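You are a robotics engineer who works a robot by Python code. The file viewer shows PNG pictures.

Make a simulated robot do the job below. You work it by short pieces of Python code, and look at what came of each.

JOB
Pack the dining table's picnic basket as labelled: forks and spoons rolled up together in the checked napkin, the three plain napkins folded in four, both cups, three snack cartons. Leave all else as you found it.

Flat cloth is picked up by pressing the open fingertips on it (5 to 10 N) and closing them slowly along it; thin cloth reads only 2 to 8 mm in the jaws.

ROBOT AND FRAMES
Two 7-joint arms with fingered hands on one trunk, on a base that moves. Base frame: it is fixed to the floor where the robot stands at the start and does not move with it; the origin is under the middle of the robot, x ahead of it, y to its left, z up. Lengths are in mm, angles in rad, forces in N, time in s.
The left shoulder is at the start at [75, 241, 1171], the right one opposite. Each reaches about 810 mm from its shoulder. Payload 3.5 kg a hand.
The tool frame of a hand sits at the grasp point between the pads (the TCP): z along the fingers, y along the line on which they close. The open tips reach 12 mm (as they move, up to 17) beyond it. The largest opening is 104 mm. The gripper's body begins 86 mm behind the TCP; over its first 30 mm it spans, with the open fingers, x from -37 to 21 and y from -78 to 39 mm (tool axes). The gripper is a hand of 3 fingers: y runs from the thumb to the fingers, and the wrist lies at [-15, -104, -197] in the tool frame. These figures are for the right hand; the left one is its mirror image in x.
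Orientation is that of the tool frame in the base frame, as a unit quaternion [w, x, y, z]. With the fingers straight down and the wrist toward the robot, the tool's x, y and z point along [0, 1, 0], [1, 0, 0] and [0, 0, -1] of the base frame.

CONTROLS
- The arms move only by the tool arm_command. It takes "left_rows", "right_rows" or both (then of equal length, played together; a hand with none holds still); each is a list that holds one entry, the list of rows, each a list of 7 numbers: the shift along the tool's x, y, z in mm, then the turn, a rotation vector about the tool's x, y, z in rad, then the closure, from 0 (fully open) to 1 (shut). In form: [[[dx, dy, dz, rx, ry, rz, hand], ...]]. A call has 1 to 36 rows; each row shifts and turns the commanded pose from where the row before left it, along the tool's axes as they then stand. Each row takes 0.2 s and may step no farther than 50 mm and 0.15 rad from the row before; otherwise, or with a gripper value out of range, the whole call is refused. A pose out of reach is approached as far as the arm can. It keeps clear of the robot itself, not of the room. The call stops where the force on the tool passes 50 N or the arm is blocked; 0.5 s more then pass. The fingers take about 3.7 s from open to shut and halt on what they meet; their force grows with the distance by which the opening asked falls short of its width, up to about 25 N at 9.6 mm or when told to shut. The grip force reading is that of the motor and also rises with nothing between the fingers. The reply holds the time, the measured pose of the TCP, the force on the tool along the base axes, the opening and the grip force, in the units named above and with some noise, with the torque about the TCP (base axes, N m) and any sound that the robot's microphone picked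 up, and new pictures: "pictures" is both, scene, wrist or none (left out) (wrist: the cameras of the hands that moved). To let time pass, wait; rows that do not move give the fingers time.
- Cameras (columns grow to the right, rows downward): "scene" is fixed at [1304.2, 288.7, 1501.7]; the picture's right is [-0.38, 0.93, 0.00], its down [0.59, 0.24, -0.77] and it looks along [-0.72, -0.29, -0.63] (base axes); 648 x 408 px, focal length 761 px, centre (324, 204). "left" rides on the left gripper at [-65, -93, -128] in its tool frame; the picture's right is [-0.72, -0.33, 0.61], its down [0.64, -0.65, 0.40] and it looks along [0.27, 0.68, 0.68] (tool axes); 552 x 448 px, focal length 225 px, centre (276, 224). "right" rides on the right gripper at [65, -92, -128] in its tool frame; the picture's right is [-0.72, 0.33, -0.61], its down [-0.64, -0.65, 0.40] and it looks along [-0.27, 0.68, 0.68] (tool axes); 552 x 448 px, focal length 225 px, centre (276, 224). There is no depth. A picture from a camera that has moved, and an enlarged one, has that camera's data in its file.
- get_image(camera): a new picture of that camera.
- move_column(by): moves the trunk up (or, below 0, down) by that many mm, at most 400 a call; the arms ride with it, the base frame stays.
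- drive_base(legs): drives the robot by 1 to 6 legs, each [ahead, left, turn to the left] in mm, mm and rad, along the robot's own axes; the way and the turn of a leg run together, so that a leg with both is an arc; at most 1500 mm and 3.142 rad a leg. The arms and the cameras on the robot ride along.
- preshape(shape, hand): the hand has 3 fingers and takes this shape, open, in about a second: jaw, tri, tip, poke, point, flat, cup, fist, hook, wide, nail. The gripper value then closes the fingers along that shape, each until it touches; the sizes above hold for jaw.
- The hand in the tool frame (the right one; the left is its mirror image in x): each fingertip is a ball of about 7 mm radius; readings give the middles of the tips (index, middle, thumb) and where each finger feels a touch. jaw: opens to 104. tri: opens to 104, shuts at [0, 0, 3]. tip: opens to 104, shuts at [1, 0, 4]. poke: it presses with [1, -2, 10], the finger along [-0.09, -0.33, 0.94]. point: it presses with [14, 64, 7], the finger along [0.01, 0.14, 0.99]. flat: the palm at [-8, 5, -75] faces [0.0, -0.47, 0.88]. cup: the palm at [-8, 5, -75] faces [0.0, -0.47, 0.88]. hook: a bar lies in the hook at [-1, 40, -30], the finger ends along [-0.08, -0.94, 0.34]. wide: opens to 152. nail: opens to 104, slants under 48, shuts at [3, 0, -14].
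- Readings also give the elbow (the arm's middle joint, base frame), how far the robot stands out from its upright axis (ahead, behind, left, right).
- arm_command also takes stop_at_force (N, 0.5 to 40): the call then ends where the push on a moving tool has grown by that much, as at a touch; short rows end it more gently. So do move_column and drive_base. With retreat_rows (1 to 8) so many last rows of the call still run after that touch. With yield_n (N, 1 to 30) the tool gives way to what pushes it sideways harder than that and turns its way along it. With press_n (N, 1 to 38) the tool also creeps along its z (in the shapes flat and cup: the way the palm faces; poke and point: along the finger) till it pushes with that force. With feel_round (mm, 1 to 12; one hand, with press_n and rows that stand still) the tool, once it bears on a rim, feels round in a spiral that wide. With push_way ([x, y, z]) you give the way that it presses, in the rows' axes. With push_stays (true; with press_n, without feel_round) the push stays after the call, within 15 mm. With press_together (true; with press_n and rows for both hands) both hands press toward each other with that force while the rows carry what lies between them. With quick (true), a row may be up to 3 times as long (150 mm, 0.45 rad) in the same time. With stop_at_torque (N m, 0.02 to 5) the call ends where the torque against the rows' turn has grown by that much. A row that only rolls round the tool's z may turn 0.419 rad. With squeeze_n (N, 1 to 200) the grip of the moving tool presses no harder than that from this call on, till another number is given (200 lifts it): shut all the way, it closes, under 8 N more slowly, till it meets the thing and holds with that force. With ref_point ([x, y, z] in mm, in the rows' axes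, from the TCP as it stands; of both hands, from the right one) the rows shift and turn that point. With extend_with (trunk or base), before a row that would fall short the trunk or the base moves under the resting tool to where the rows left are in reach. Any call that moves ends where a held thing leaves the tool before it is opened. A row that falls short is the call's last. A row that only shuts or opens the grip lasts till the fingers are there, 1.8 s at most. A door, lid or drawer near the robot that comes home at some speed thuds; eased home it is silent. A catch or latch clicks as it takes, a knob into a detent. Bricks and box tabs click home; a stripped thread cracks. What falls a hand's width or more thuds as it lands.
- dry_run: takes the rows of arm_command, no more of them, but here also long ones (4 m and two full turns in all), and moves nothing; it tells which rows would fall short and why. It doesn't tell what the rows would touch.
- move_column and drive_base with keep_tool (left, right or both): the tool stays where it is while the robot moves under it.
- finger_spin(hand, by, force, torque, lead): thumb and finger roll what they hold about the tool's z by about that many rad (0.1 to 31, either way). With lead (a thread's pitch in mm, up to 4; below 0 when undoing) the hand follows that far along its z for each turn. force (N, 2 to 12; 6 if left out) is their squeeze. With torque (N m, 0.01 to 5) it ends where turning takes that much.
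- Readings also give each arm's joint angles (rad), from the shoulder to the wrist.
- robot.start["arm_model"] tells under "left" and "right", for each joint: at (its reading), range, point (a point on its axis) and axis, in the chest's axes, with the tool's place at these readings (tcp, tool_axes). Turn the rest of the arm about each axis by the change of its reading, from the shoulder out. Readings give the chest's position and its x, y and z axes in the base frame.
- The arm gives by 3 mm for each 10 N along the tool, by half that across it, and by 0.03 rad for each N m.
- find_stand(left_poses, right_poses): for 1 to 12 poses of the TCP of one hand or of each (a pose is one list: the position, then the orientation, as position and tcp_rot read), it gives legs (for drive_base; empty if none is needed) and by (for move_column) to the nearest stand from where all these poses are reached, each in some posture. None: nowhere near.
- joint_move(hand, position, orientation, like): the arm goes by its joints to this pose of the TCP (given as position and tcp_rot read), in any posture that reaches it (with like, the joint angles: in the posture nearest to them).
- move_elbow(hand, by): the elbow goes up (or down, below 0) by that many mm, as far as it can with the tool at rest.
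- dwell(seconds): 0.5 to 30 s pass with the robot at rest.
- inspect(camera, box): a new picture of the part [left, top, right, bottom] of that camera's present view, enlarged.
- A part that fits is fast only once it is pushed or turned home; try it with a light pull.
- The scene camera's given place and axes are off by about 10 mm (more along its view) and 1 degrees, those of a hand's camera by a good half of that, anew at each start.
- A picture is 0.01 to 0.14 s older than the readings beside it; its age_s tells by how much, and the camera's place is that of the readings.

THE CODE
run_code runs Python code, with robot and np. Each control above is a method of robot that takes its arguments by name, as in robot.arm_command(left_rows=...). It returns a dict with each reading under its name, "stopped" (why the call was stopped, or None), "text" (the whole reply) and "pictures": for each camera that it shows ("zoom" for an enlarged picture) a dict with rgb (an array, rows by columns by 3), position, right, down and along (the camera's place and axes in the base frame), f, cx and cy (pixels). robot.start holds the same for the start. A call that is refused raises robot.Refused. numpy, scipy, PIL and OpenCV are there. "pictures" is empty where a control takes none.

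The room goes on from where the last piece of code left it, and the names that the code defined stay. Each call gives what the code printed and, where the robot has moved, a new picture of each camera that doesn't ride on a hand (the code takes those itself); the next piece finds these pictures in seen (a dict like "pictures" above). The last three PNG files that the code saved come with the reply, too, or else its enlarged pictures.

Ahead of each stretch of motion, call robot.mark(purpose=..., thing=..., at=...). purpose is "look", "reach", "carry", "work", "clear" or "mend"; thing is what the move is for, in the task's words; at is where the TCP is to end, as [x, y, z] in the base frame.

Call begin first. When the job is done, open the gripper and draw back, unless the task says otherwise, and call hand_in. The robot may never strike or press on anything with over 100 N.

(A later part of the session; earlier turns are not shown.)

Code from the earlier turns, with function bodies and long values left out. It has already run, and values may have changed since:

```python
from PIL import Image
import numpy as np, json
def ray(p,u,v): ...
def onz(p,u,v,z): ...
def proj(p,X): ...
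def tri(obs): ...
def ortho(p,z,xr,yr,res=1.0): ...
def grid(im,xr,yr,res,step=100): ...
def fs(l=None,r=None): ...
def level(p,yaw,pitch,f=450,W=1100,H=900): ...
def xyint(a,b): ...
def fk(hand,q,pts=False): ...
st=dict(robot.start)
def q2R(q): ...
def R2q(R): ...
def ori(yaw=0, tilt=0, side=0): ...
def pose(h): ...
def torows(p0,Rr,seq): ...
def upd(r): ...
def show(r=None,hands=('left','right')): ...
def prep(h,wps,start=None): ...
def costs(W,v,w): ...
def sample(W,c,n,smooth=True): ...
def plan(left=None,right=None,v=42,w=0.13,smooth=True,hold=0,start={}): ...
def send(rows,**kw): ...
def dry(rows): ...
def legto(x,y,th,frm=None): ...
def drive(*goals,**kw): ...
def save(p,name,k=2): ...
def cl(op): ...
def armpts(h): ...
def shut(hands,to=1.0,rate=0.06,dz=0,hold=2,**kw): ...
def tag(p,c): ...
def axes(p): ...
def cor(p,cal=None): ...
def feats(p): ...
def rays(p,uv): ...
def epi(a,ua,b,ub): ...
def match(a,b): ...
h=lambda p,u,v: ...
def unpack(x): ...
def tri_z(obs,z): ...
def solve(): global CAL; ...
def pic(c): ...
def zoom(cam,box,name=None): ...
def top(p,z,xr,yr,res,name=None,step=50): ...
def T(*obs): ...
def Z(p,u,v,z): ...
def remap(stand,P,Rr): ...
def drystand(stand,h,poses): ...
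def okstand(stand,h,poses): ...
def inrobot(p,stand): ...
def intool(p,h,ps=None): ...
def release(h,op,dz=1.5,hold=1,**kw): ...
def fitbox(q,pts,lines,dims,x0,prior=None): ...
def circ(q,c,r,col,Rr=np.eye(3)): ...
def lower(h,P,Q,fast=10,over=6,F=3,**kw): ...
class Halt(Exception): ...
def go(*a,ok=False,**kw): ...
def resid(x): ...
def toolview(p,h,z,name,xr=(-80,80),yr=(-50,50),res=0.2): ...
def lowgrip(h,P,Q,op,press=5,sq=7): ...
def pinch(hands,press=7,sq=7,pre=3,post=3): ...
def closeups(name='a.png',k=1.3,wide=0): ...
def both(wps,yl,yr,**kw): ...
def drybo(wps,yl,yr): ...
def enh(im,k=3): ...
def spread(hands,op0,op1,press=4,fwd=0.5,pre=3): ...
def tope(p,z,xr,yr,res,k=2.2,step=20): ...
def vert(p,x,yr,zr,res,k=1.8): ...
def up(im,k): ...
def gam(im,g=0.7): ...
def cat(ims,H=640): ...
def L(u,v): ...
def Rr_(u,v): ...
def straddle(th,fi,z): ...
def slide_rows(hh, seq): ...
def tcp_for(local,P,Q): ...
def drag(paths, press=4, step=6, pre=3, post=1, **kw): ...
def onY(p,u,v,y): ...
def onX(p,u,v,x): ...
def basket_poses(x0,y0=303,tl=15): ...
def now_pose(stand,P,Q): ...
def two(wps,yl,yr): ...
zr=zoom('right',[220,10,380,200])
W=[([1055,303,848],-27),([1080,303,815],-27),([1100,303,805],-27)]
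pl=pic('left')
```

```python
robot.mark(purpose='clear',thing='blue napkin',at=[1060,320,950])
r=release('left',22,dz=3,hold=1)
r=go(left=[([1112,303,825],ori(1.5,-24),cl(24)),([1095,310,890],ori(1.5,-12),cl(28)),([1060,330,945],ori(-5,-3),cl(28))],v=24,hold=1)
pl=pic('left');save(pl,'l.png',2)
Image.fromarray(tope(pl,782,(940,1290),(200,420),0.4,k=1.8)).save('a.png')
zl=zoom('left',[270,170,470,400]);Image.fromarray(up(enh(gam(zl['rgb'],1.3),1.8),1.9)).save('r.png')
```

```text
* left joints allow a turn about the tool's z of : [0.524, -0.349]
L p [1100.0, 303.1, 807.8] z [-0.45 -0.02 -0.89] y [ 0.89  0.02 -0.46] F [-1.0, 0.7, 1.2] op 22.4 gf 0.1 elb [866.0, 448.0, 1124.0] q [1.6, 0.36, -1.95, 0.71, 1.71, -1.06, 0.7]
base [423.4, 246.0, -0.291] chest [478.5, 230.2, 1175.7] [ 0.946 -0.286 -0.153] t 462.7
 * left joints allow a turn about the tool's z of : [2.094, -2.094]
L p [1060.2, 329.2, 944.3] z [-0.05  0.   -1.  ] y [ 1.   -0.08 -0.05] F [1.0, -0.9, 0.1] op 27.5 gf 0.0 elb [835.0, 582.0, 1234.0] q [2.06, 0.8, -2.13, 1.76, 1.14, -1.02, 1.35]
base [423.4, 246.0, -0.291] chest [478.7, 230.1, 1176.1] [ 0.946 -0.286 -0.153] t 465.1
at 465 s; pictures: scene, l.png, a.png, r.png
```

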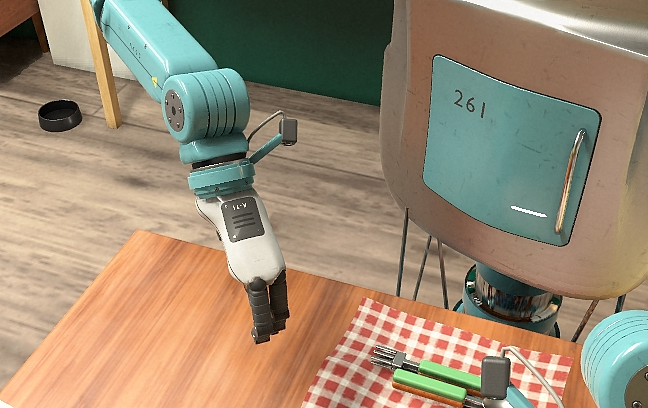

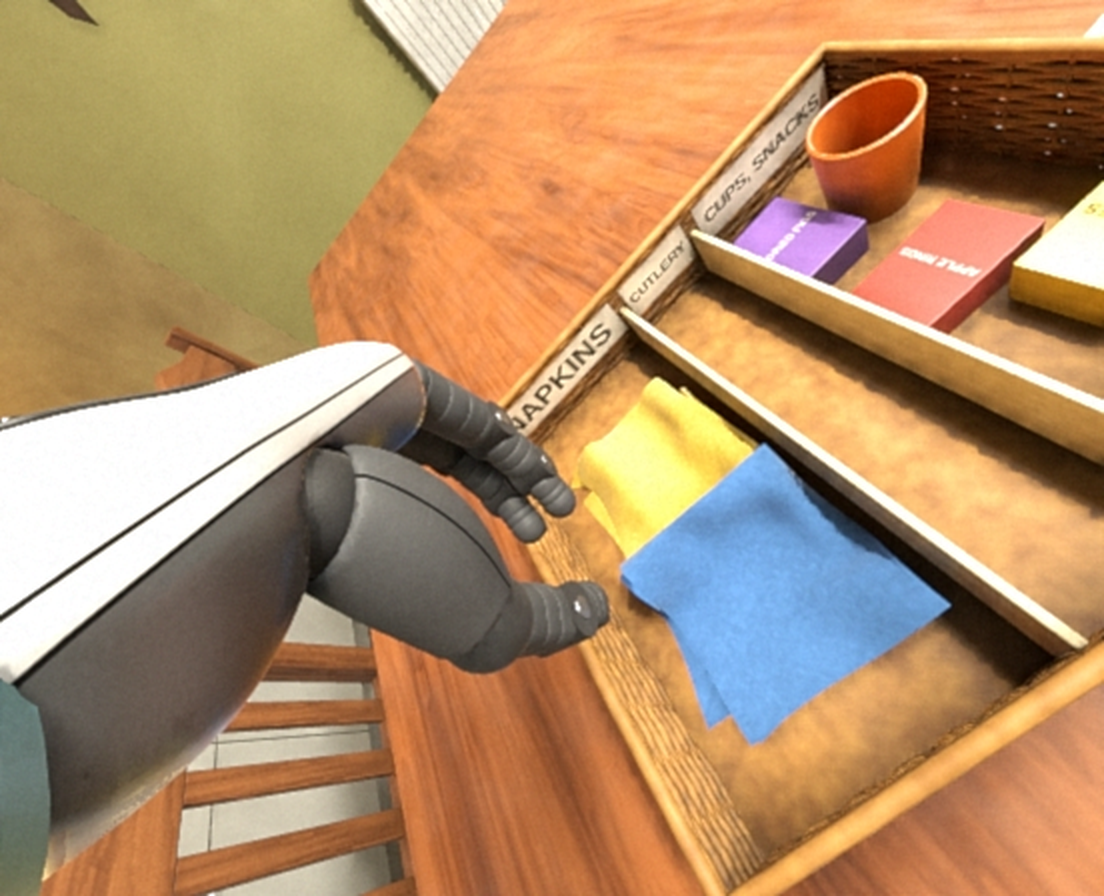

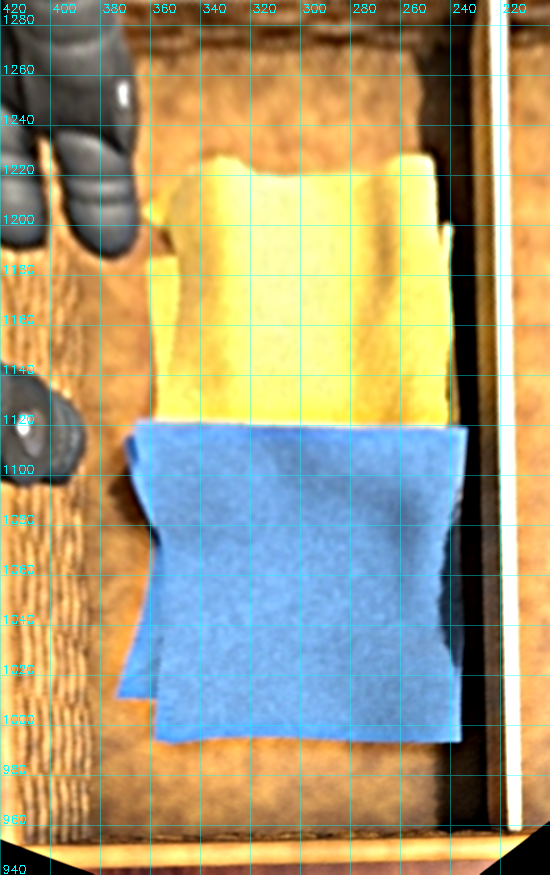

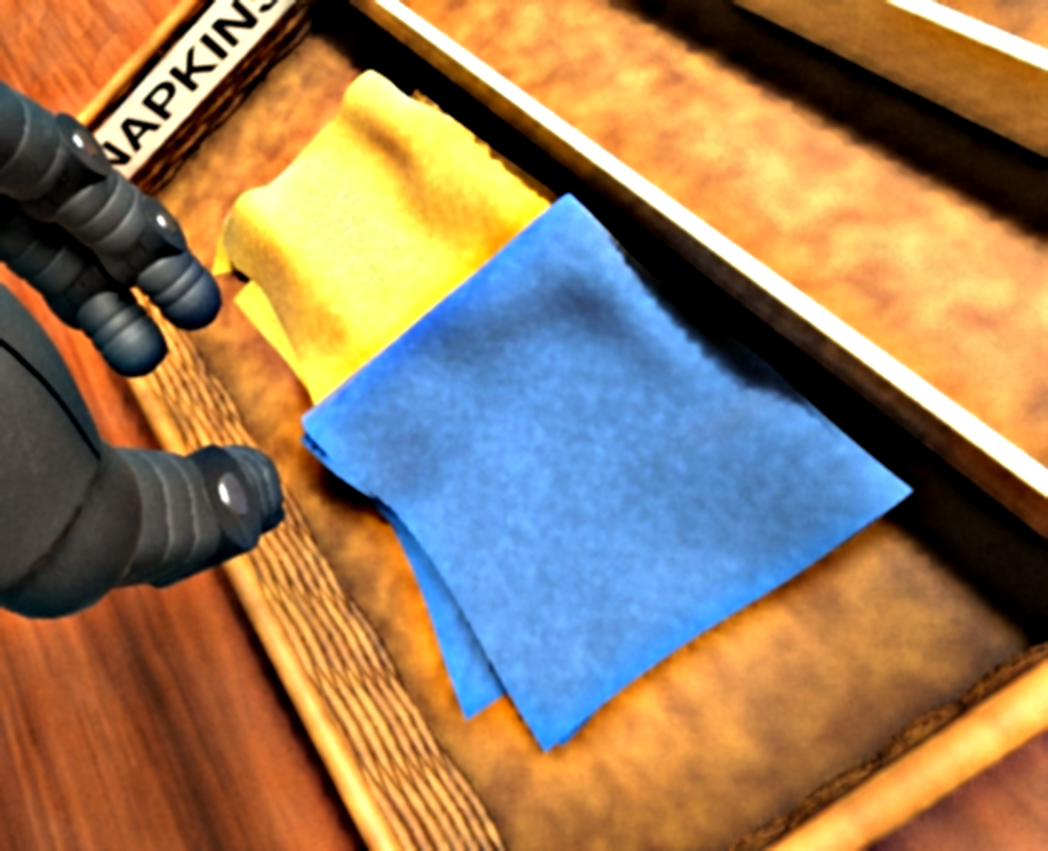

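```python
S=(388,-138,0)
robot.mark(purpose='reach',thing='white napkin',at=[1061,-140,783])
Lw=[(*now_pose(S,[1020,-50,940],ori(0,0)),cl(28))];Rw=[(*now_pose(S,[1020,-232,940],ori(0,0)),cl(28))]
r=go(left=Lw,right=Rw,v=40)
r=drive(S)
pl=pic('left'); pr=pic('right')
save(pl,'l.png',2); save(pr,'r.png',2)
a=tope(pl,770.5,(900,1220),(-310,20),0.6,k=1.8);b=tope(pr,770.5,(900,1220),(-310,20),0.6,k=1.8)
Image.fromarray(np.hstack([a,b])).save('a.png')
```

```text
* left joints allow a turn about the tool's z of : [1.571, -1.396]
 * right joints allow a turn about the tool's z of : [1.396, -1.571]
L p [1053.3, 149.1, 939.8] z [-0.  0. -1.] y [ 0.96 -0.29 -0.  ] F [0.9, -0.2, -0.3] op 27.5 gf 0.0 elb [866.0, 443.0, 1221.0] q [1.93, 0.34, -2.01, 1.45, 1.16, -0.99, 1.34]
R p [1002.3, -24.5, 940.6] z [ 0.  0. -1.] y [ 0.96 -0.29 -0.  ] F [-0.1, 0.2, -0.4] op 25.2 gf 0.1 elb [675.0, -179.0, 1143.0] q [1.62, 0.41, -1.53, 1.46, 0.9, -1.25, 1.14]
base [423.4, 246.0, -0.291] chest [478.5, 230.2, 1175.6] [ 0.946 -0.286 -0.153] t 468.2
L p [1017.2, -60.4, 940.0] z [ 0.    0.01 -1.  ] y [ 1.   -0.01  0.  ] F [1.5, -0.9, -0.2] op 27.5 gf 0.1 elb [756.0, 171.0, 1222.0] q [1.93, 0.34, -2.01, 1.46, 1.15, -0.99, 1.34]
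R p [1015.1, -241.0, 940.8] z [ 0.  0. -1.] y [ 1.   -0.01 -0.  ] F [-0.2, 0.0, -0.4] op 25.2 gf 0.0 elb [743.0, -479.0, 1143.0] q [1.62, 0.41, -1.53, 1.46, 0.9, -1.25, 1.14]
base [386.9, -141.4, -0.015] chest [441.7, -140.6, 1175.6] [ 0.988 -0.016 -0.153] t 470.9
at 471 s; pictures: scene, l.png, r.png, a.png
```

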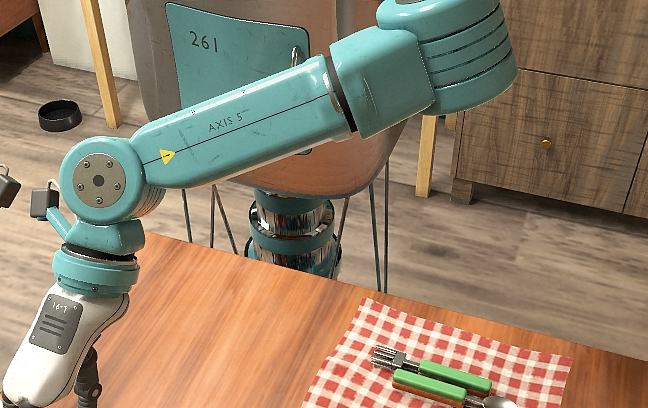

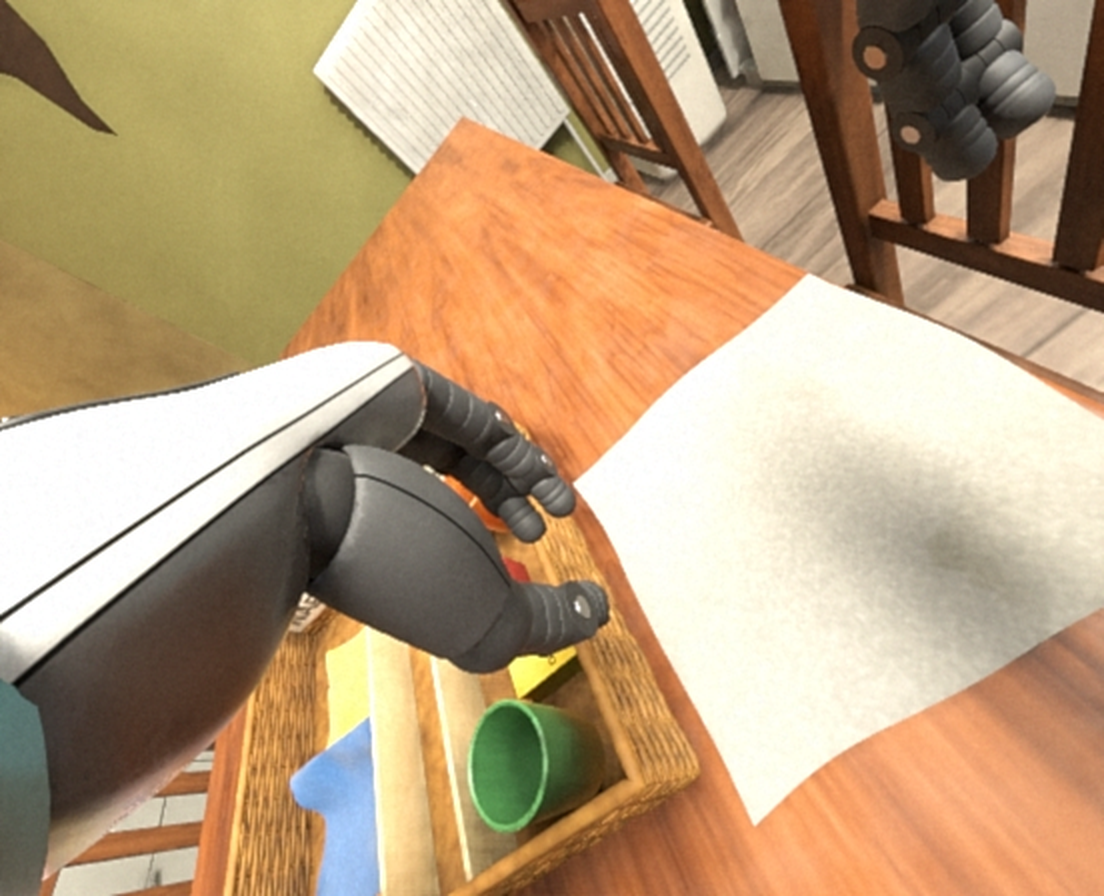

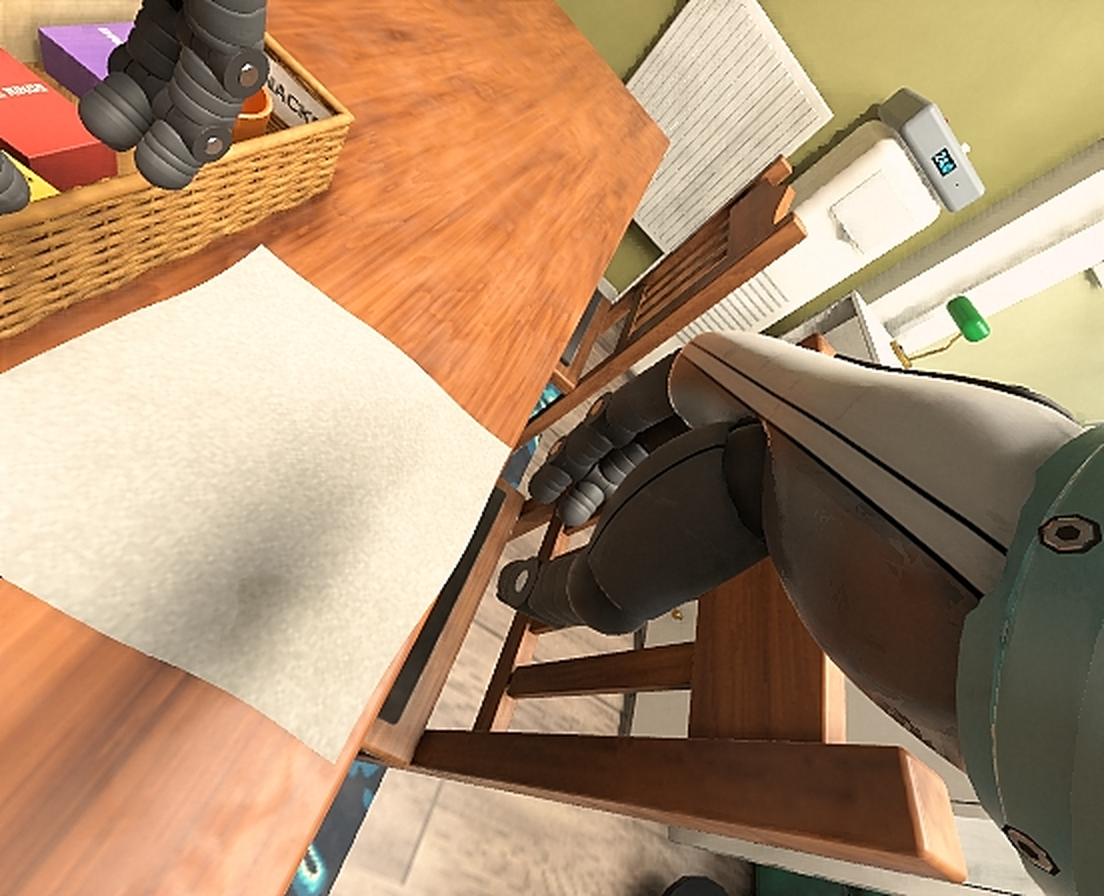

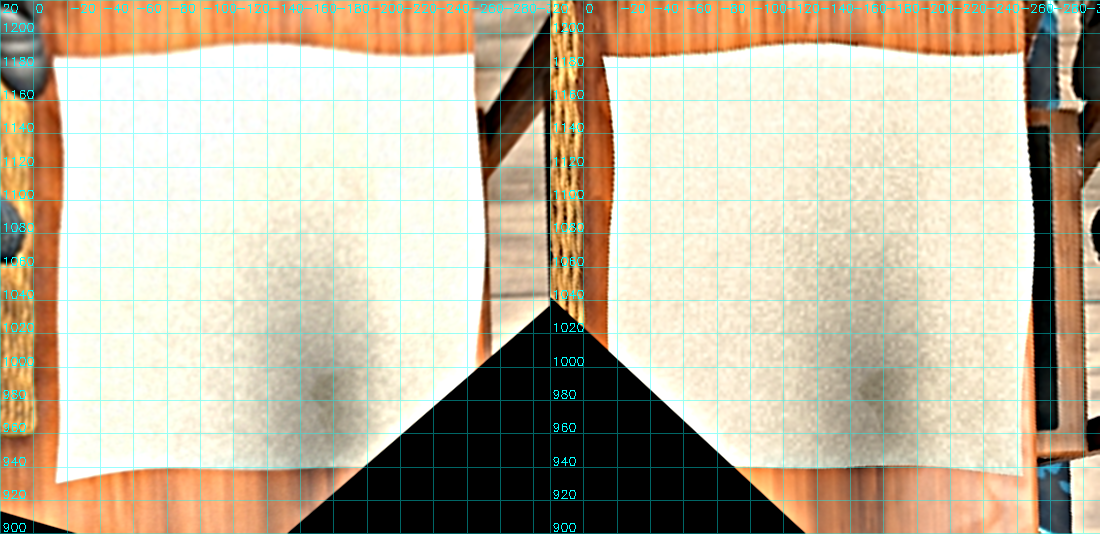

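```python
xe=792
wps=[(1064,783,0,0),(1062,830,0,-8),(1055,900,2,-20),(1020,945,8,-27),(978,918,12,-27),(942,886,20,-27),(877,838,30,-27),(816,798,35,-27),(xe,790,35,-27),(xe-14,812,32,-27),(xe+10,870,15,-27)]
print(dry(plan(**two(wps,-54,-229)))[:300])
Qg=ori(91,59);xg=842
poses=[([xg,-320,900],ori(40,25)),([xg,-335,830],ori(88,45)),([xg,-310,786],Qg),([xg,-285,775],Qg),([xg,-348,858],ori(91,36)),([xg,-368,877],ori(91,33)),([xg,-298,903],ori(91,10)),([xg,-225,856],ori(91,-24)),([xg,-183,792],ori(91,-36))]
print(drystand(st['robot x, y, heading'],'right',[(np.array(P,float),Q) for P,Q in poses]))
r=go(left=[([1060,-54,850],ori(0,0),cl(29)),([1063.5,-54,787],ori(0,0))],right=[([1060,-229,850],ori(0,0),cl(29)),([1064,-229,787],ori(0,0))],v=22)
robot.mark(purpose='work',thing='white napkin',at=[792,-169,790])
r=pinch(['left','right'],press=7,sq=7)
pl=pic('left'); pr=pic('right')
save(pl,'l.png',2); save(pr,'r.png',2)
```

```text
every row is in reach
every row is in reach
 * left joints allow a turn about the tool's z of : [0.349, -0.698]
 * right joints allow a turn about the tool's z of : [0.524, -0.524]
L p [1063.3, -54.8, 787.0] z [-0. -0. -1.] y [ 1. -0. -0.] F [0.7, -0.8, 0.1] op 28.6 gf 0.0 elb [761.0, 114.0, 1111.0] q [1.56, 0.15, -2.04, 0.91, 1.06, -0.71, 1.22]
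R p [1063.7, -229.0, 787.1] z [-0.  0. -1.] y [ 1. -0. -0.] F [0.2, 0.1, -0.1] op 25.2 gf 0.0 elb [742.0, -399.0, 1068.0] q [1.38, 0.14, -1.6, 0.84, 0.8, -0.86, 1.0]
base [386.9, -141.9, -0.015] chest [441.8, -140.9, 1175.8] [ 0.988 -0.015 -0.153] t 473.5
 * left_mean force : [0.82, -0.21, 5.88]
 * right_mean force : [-0.13, -0.03, 5.68]
 * left joints allow a turn about the tool's z of : [0.349, -0.524]
 * right joints allow a turn about the tool's z of : [0.524, -0.349]
L p [1064.4, -54.6, 783.1] z [ 0. -0. -1.] y [ 1. -0.  0.] F [1.6, 0.5, 7.4] op 0.0 gf 7.4 elb [761.0, 111.0, 1106.0] q [1.54, 0.14, -2.04, 0.88, 1.06, -0.7, 1.21]
R p [1064.0, -227.8, 783.2] z [ 0.  0. -1.] y [ 1. -0.  0.] F [-0.7, 0.7, 6.4] op 0.0 gf 6.7 elb [741.0, -395.0, 1065.0] q [1.36, 0.12, -1.6, 0.81, 0.8, -0.84, 1.0]
base [386.9, -141.9, -0.015] chest [440.4, -140.8, 1175.9] [ 0.988 -0.015 -0.152] t 476.5
left tips [[-7.4, 3.8, 5.2], [10.2, 2.3, 5.1], [0.2, -9.5, 3.8]]
right tips [[5.0, 1.7, 3.4], [-11.0, 3.3, 4.8], [-1.4, -9.5, 3.7]]
at 477 s; pictures: scene, l.png, r.png
```

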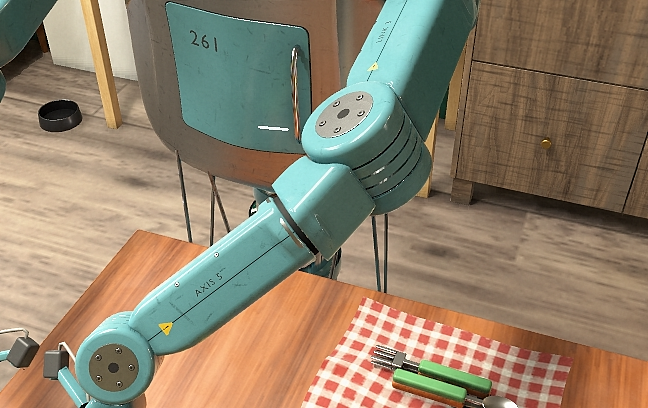

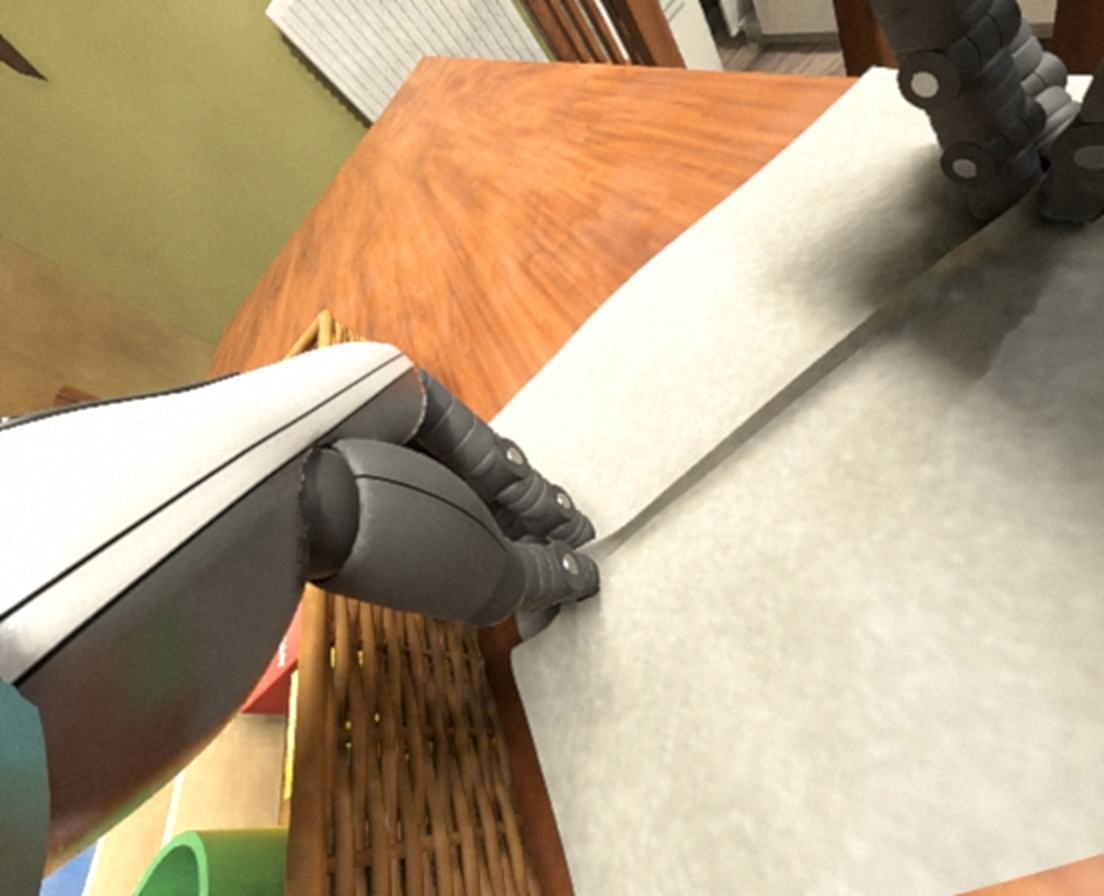

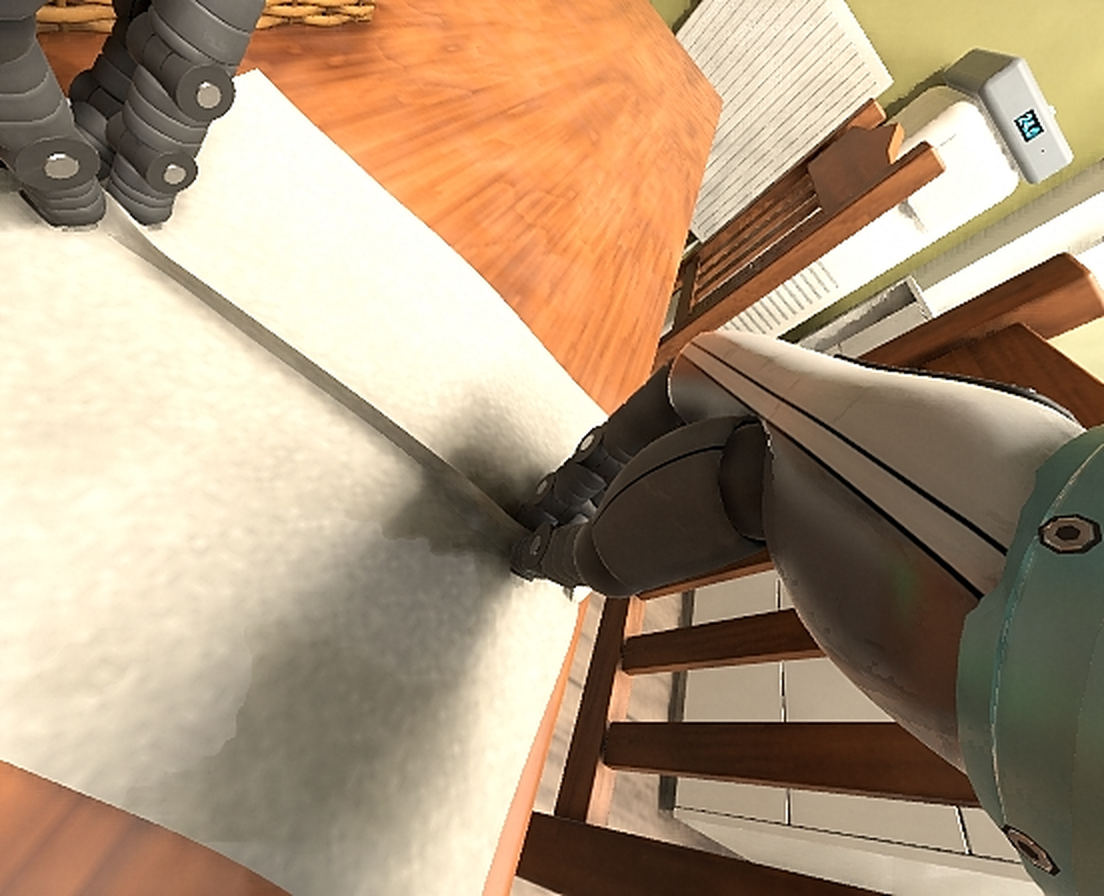

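```python
r=go(**two([(1064,805,0,-2)],-54.8,-227.6),v=8,hold=1,squeeze_n=12)
zl,zr=closeups('a.png',1.5,wide=0)
```

```text
* left joints allow a turn about the tool's z of : [0.349, -0.698]
 * right joints allow a turn about the tool's z of : [0.524, -0.524]
L p [1063.4, -56.9, 800.4] z [-0.  0. -1.] y [ 1.  0. -0.] F [1.5, -1.9, -0.3] op 0.0 gf 12.2 elb [763.0, 116.0, 1118.0] q [1.58, 0.16, -2.02, 0.94, 1.06, -0.75, 1.22]
R p [1063.9, -230.7, 800.2] z [-0.  0. -1.] y [ 1.    0.01 -0.  ] F [-0.1, 1.8, -1.1] op 0.0 gf 12.1 elb [743.0, -407.0, 1074.0] q [1.39, 0.16, -1.58, 0.89, 0.8, -0.88, 1.0]
base [386.9, -141.9, -0.015] chest [441.8, -140.8, 1175.8] [ 0.988 -0.015 -0.153] t 478.2
at 478 s; pictures: scene, a.png
```

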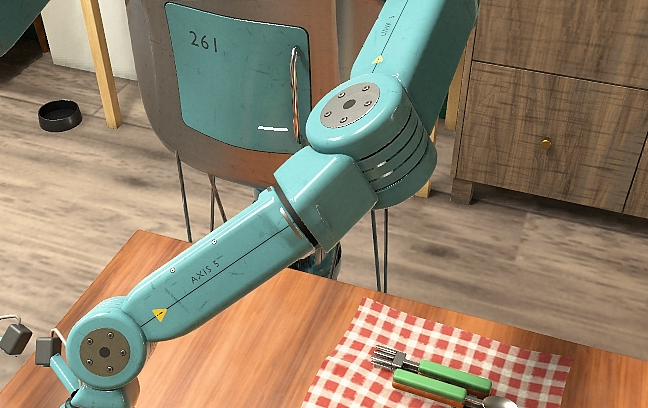

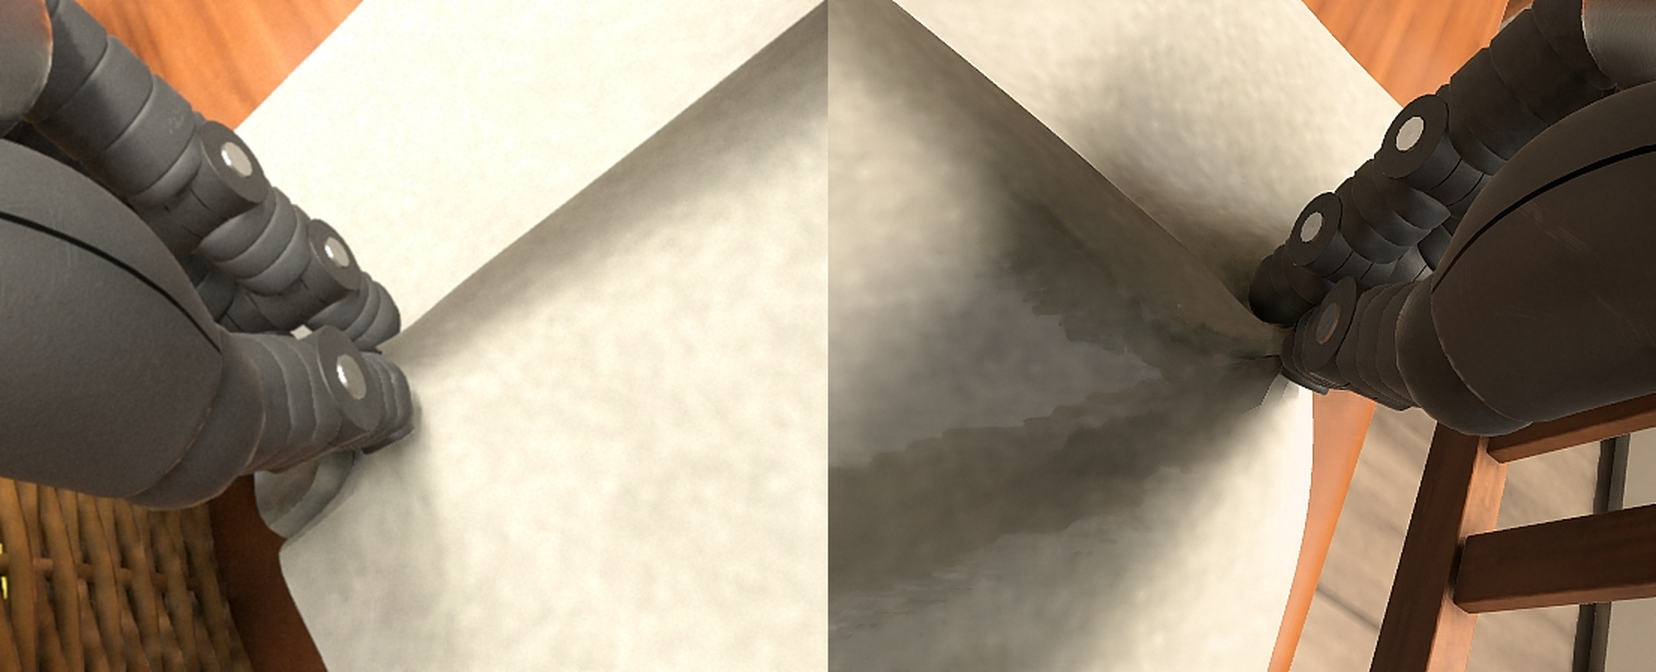

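```python
r=go(**two([(1062,845,0,-10),(1055,905,2,-22),(1020,948,8,-29)],-55.0,-227.2),v=20,hold=2,squeeze_n=12)
pl=pic('left'); pr=pic('right')
save(pl,'l.png',2); save(pr,'r.png',2)
a=vert(pl,1020,(-330,0),(770,980),0.5); b=vert(pr,1020,(-330,0),(770,980),0.5)
Image.fromarray(np.vstack([np.array(a),np.array(b)])).save('a.png')
```

```text
* left_mean force : [2.08, -3.21, -0.76]
 * right_mean force : [0.48, 1.84, -1.07]
 * left joints allow a turn about the tool's z of : [0.698, -1.396]
 * right joints allow a turn about the tool's z of : [1.571, -1.745]
L p [1019.8, -84.2, 948.0] z [ 0.14  0.   -0.99] y [0.99 0.   0.14] F [2.3, -3.0, -0.9] op 0.0 gf 12.2 elb [758.0, 161.0, 1218.0] q [1.92, 0.31, -1.99, 1.53, 0.94, -1.04, 1.54]
R p [1020.1, -255.5, 948.6] z [ 0.14 -0.   -0.99] y [ 0.99 -0.01  0.14] F [0.5, 1.9, -1.0] op 0.0 gf 11.5 elb [733.0, -502.0, 1135.0] q [1.59, 0.49, -1.52, 1.59, 0.72, -1.23, 1.22]
base [387.0, -141.9, -0.015] chest [441.9, -141.0, 1175.6] [ 0.988 -0.015 -0.153] t 481.3
at 481 s; pictures: scene, l.png, r.png, a.png
```

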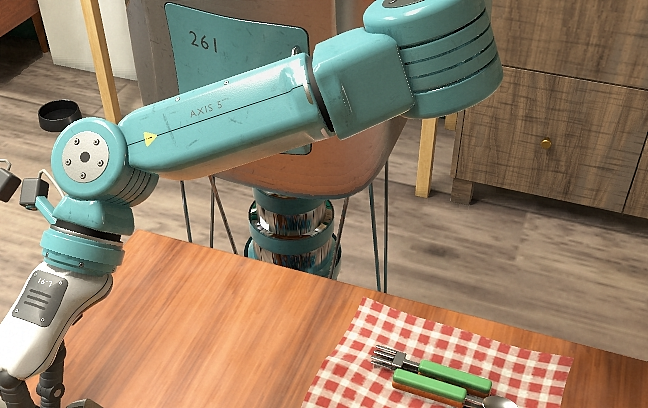

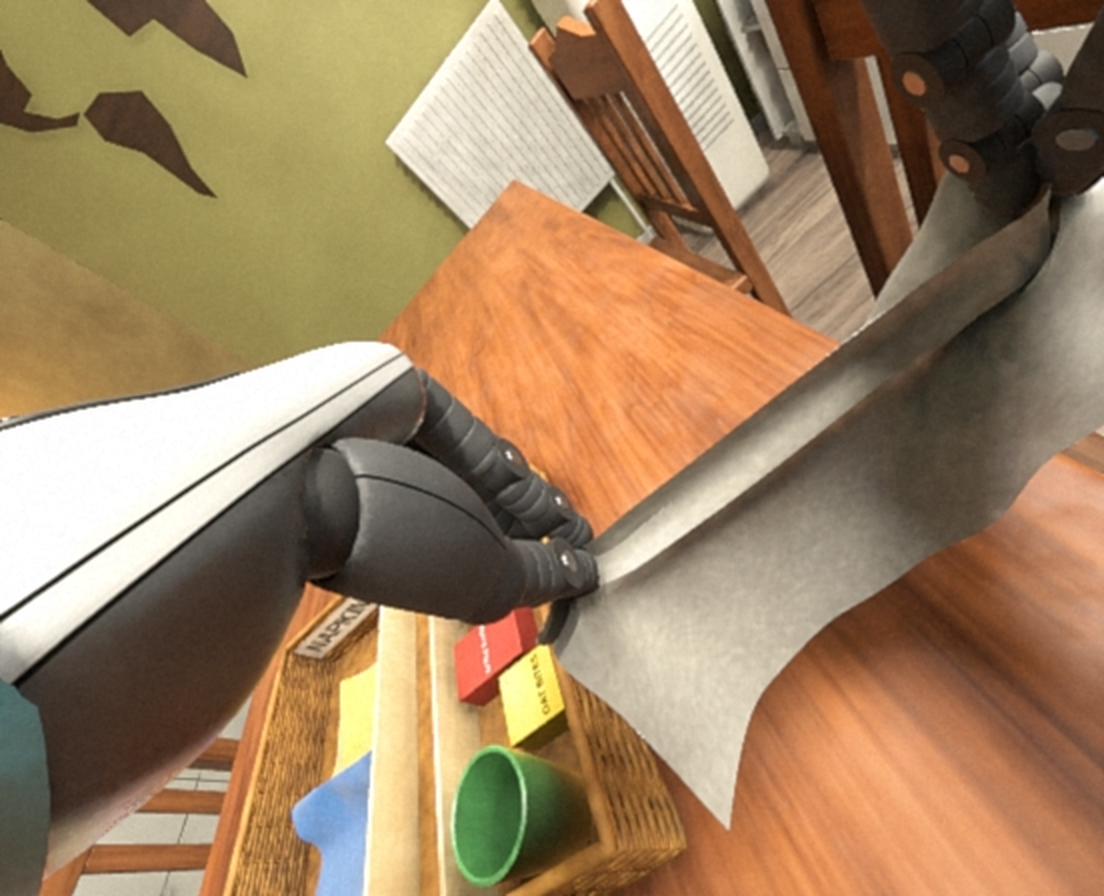

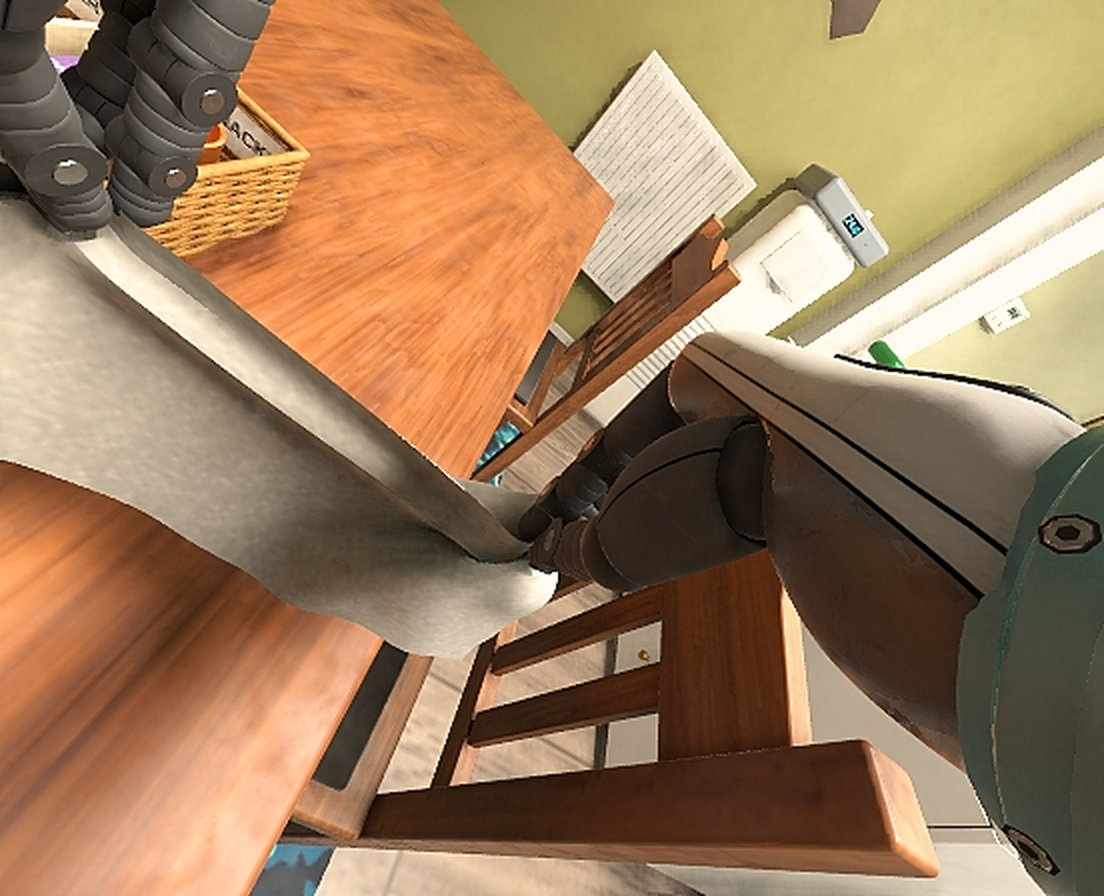

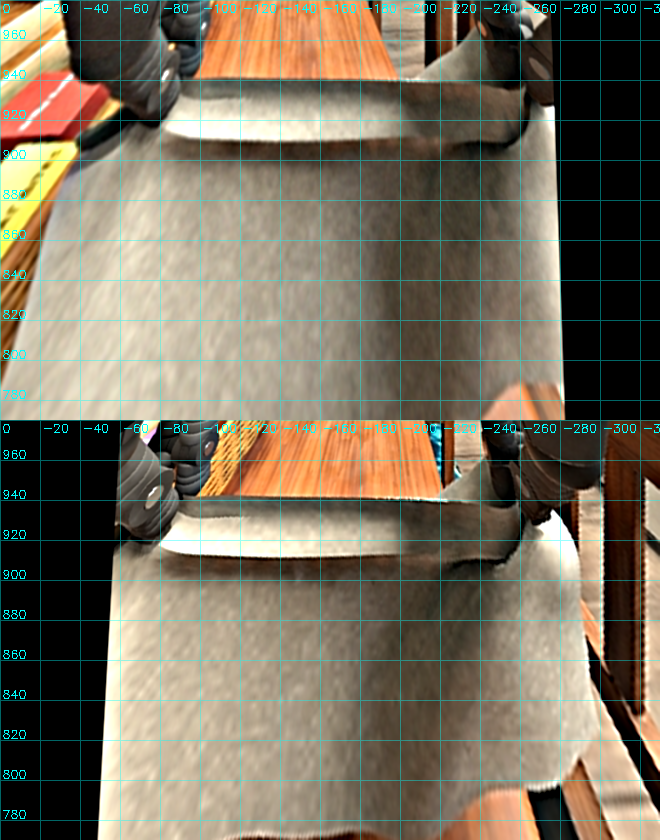

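```python
r=go(**two([(985,920,12,-31),(944,887,20,-32),(877,838,30,-32),(816,798,35,-32),(792,790,35,-32)],-55.0,-227.2),v=18,hold=1,squeeze_n=12)
pl=pic('left'); pr=pic('right')
save(pl,'l.png',2); save(pr,'r.png',2)
a=tope(pl,771,(740,960),(-330,0),0.5); b=tope(pr,771,(740,960),(-330,0),0.5)
Image.fromarray(np.vstack([a,b])).save('a.png')
```

```text
* left joints allow a turn about the tool's z of : [2.269, -1.396]
 * right joints allow a turn about the tool's z of : [1.745, -2.094]
L p [791.9, -86.8, 789.9] z [ 0.57 -0.   -0.82] y [0.82 0.   0.57] F [3.0, -6.3, -1.0] op 0.0 gf 11.4 elb [694.9, 170.0, 989.0] q [1.1, 0.33, -2.12, 2.04, -0.46, -1.9, 2.0]
R p [791.5, -260.0, 789.4] z [ 0.57  0.   -0.82] y [0.82 0.   0.57] F [1.2, 2.7, -2.2] op 0.0 gf 11.5 elb [641.0, -535.0, 986.0] q [0.98, 0.61, -2.0, 2.14, -0.65, -1.71, 1.9]
base [386.9, -141.9, -0.015] chest [441.7, -140.9, 1175.6] [ 0.988 -0.015 -0.153] t 486.5
at 487 s; pictures: scene, l.png, r.png, a.png
```

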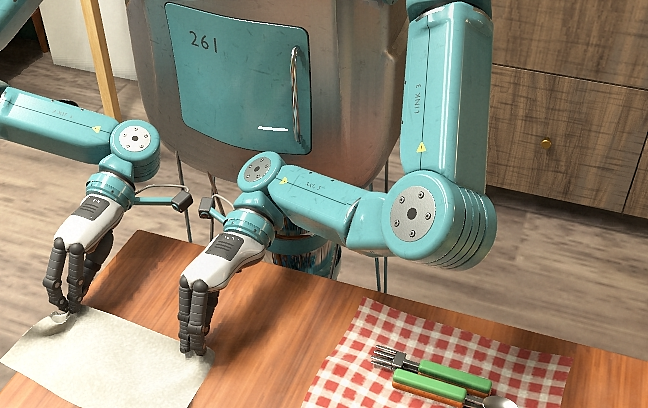

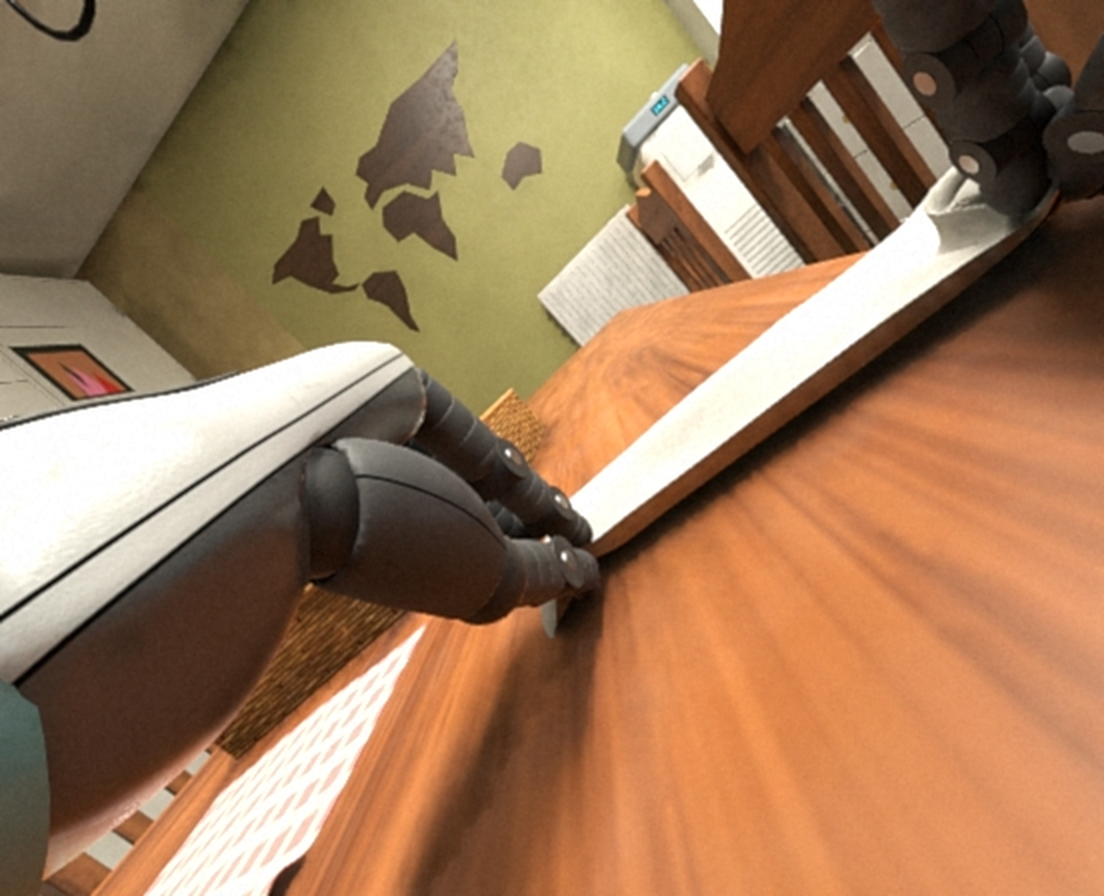

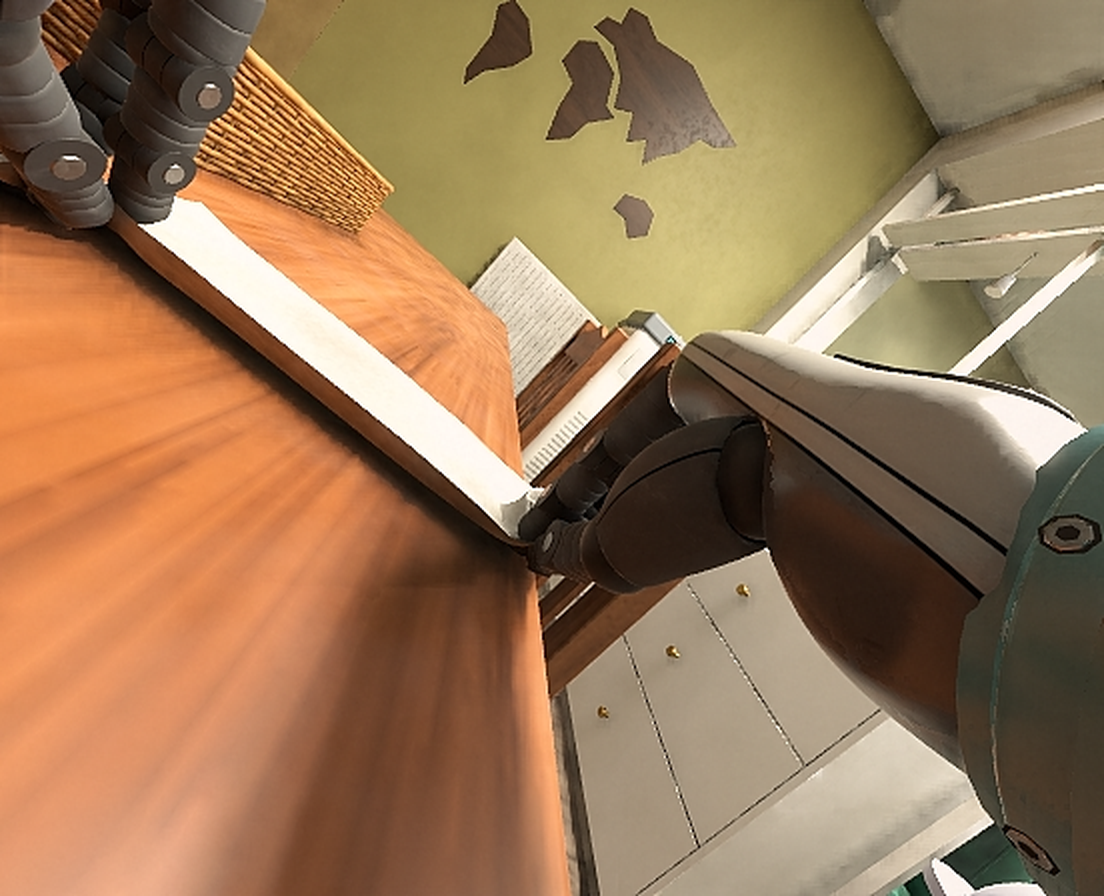

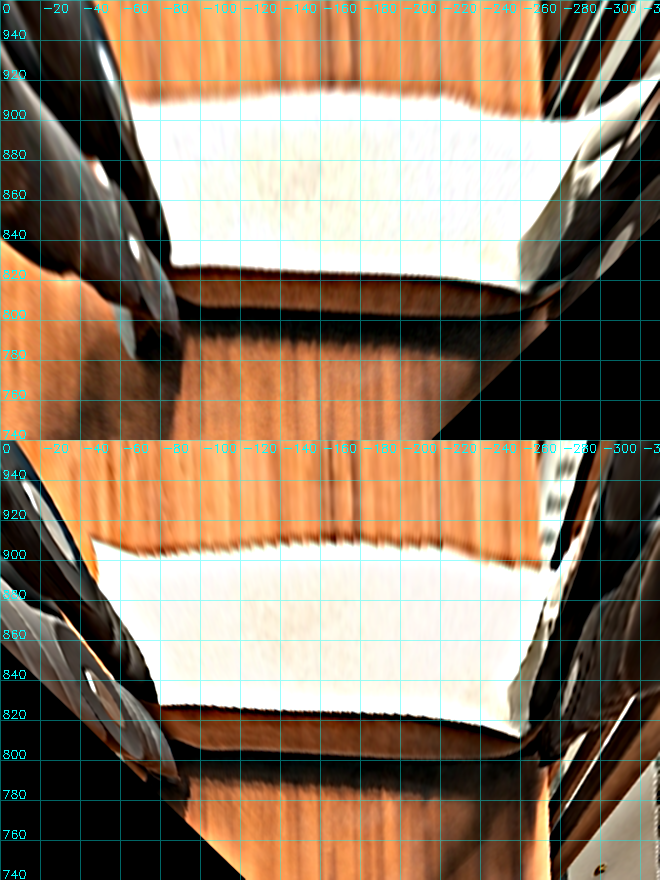

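```python
z0=zoom('scene',[0,270,130,380])
robot.mark(purpose='clear',thing='white napkin',at=[790,-170,860])
rows={}
for hh in ('left','right'):
    d=pose(hh)[1].T@np.array([0,0,3.5]); rows[hh]=[[*map(float,d),0,0,0,cl(24)],[0,0,0,0,0,0,cl(24)]]
r=send(rows);show(r,('left','right'))
z1=zoom('scene',[0,270,130,380])
Image.fromarray(cat([enh(gam(z0['rgb'],1.4),1.6),enh(gam(z1['rgb'],1.4),1.6)],560)).save('a.png')
zl=zoom('left',[440,60,552,150]);save(zl,'l.png',1.4)
```

```text
* right_touch : [None, None, [3.9, -23.8, 12.2]]
 * left joints allow a turn about the tool's z of : [2.269, -1.396]
 * right joints allow a turn about the tool's z of : [1.745, -2.094]
L p [792.1, -86.3, 792.8] z [ 0.57 -0.   -0.82] y [0.82 0.   0.57] F [3.0, -4.5, -1.8] op 22.4 gf 0.0 elb [692.0, 175.0, 986.0] q [1.08, 0.35, -2.09, 2.05, -0.48, -1.9, 1.97]
R p [791.5, -260.2, 793.2] z [ 0.57  0.   -0.82] y [0.82 0.   0.57] F [0.8, 1.0, -1.9] op 22.4 gf 0.1 elb [642.0, -536.0, 987.0] q [0.99, 0.61, -2.0, 2.15, -0.64, -1.71, 1.89]
base [386.9, -141.9, -0.015] chest [441.8, -140.9, 1175.6] [ 0.988 -0.015 -0.153] t 487.4
at 487 s; pictures: scene, a.png, l.png
```

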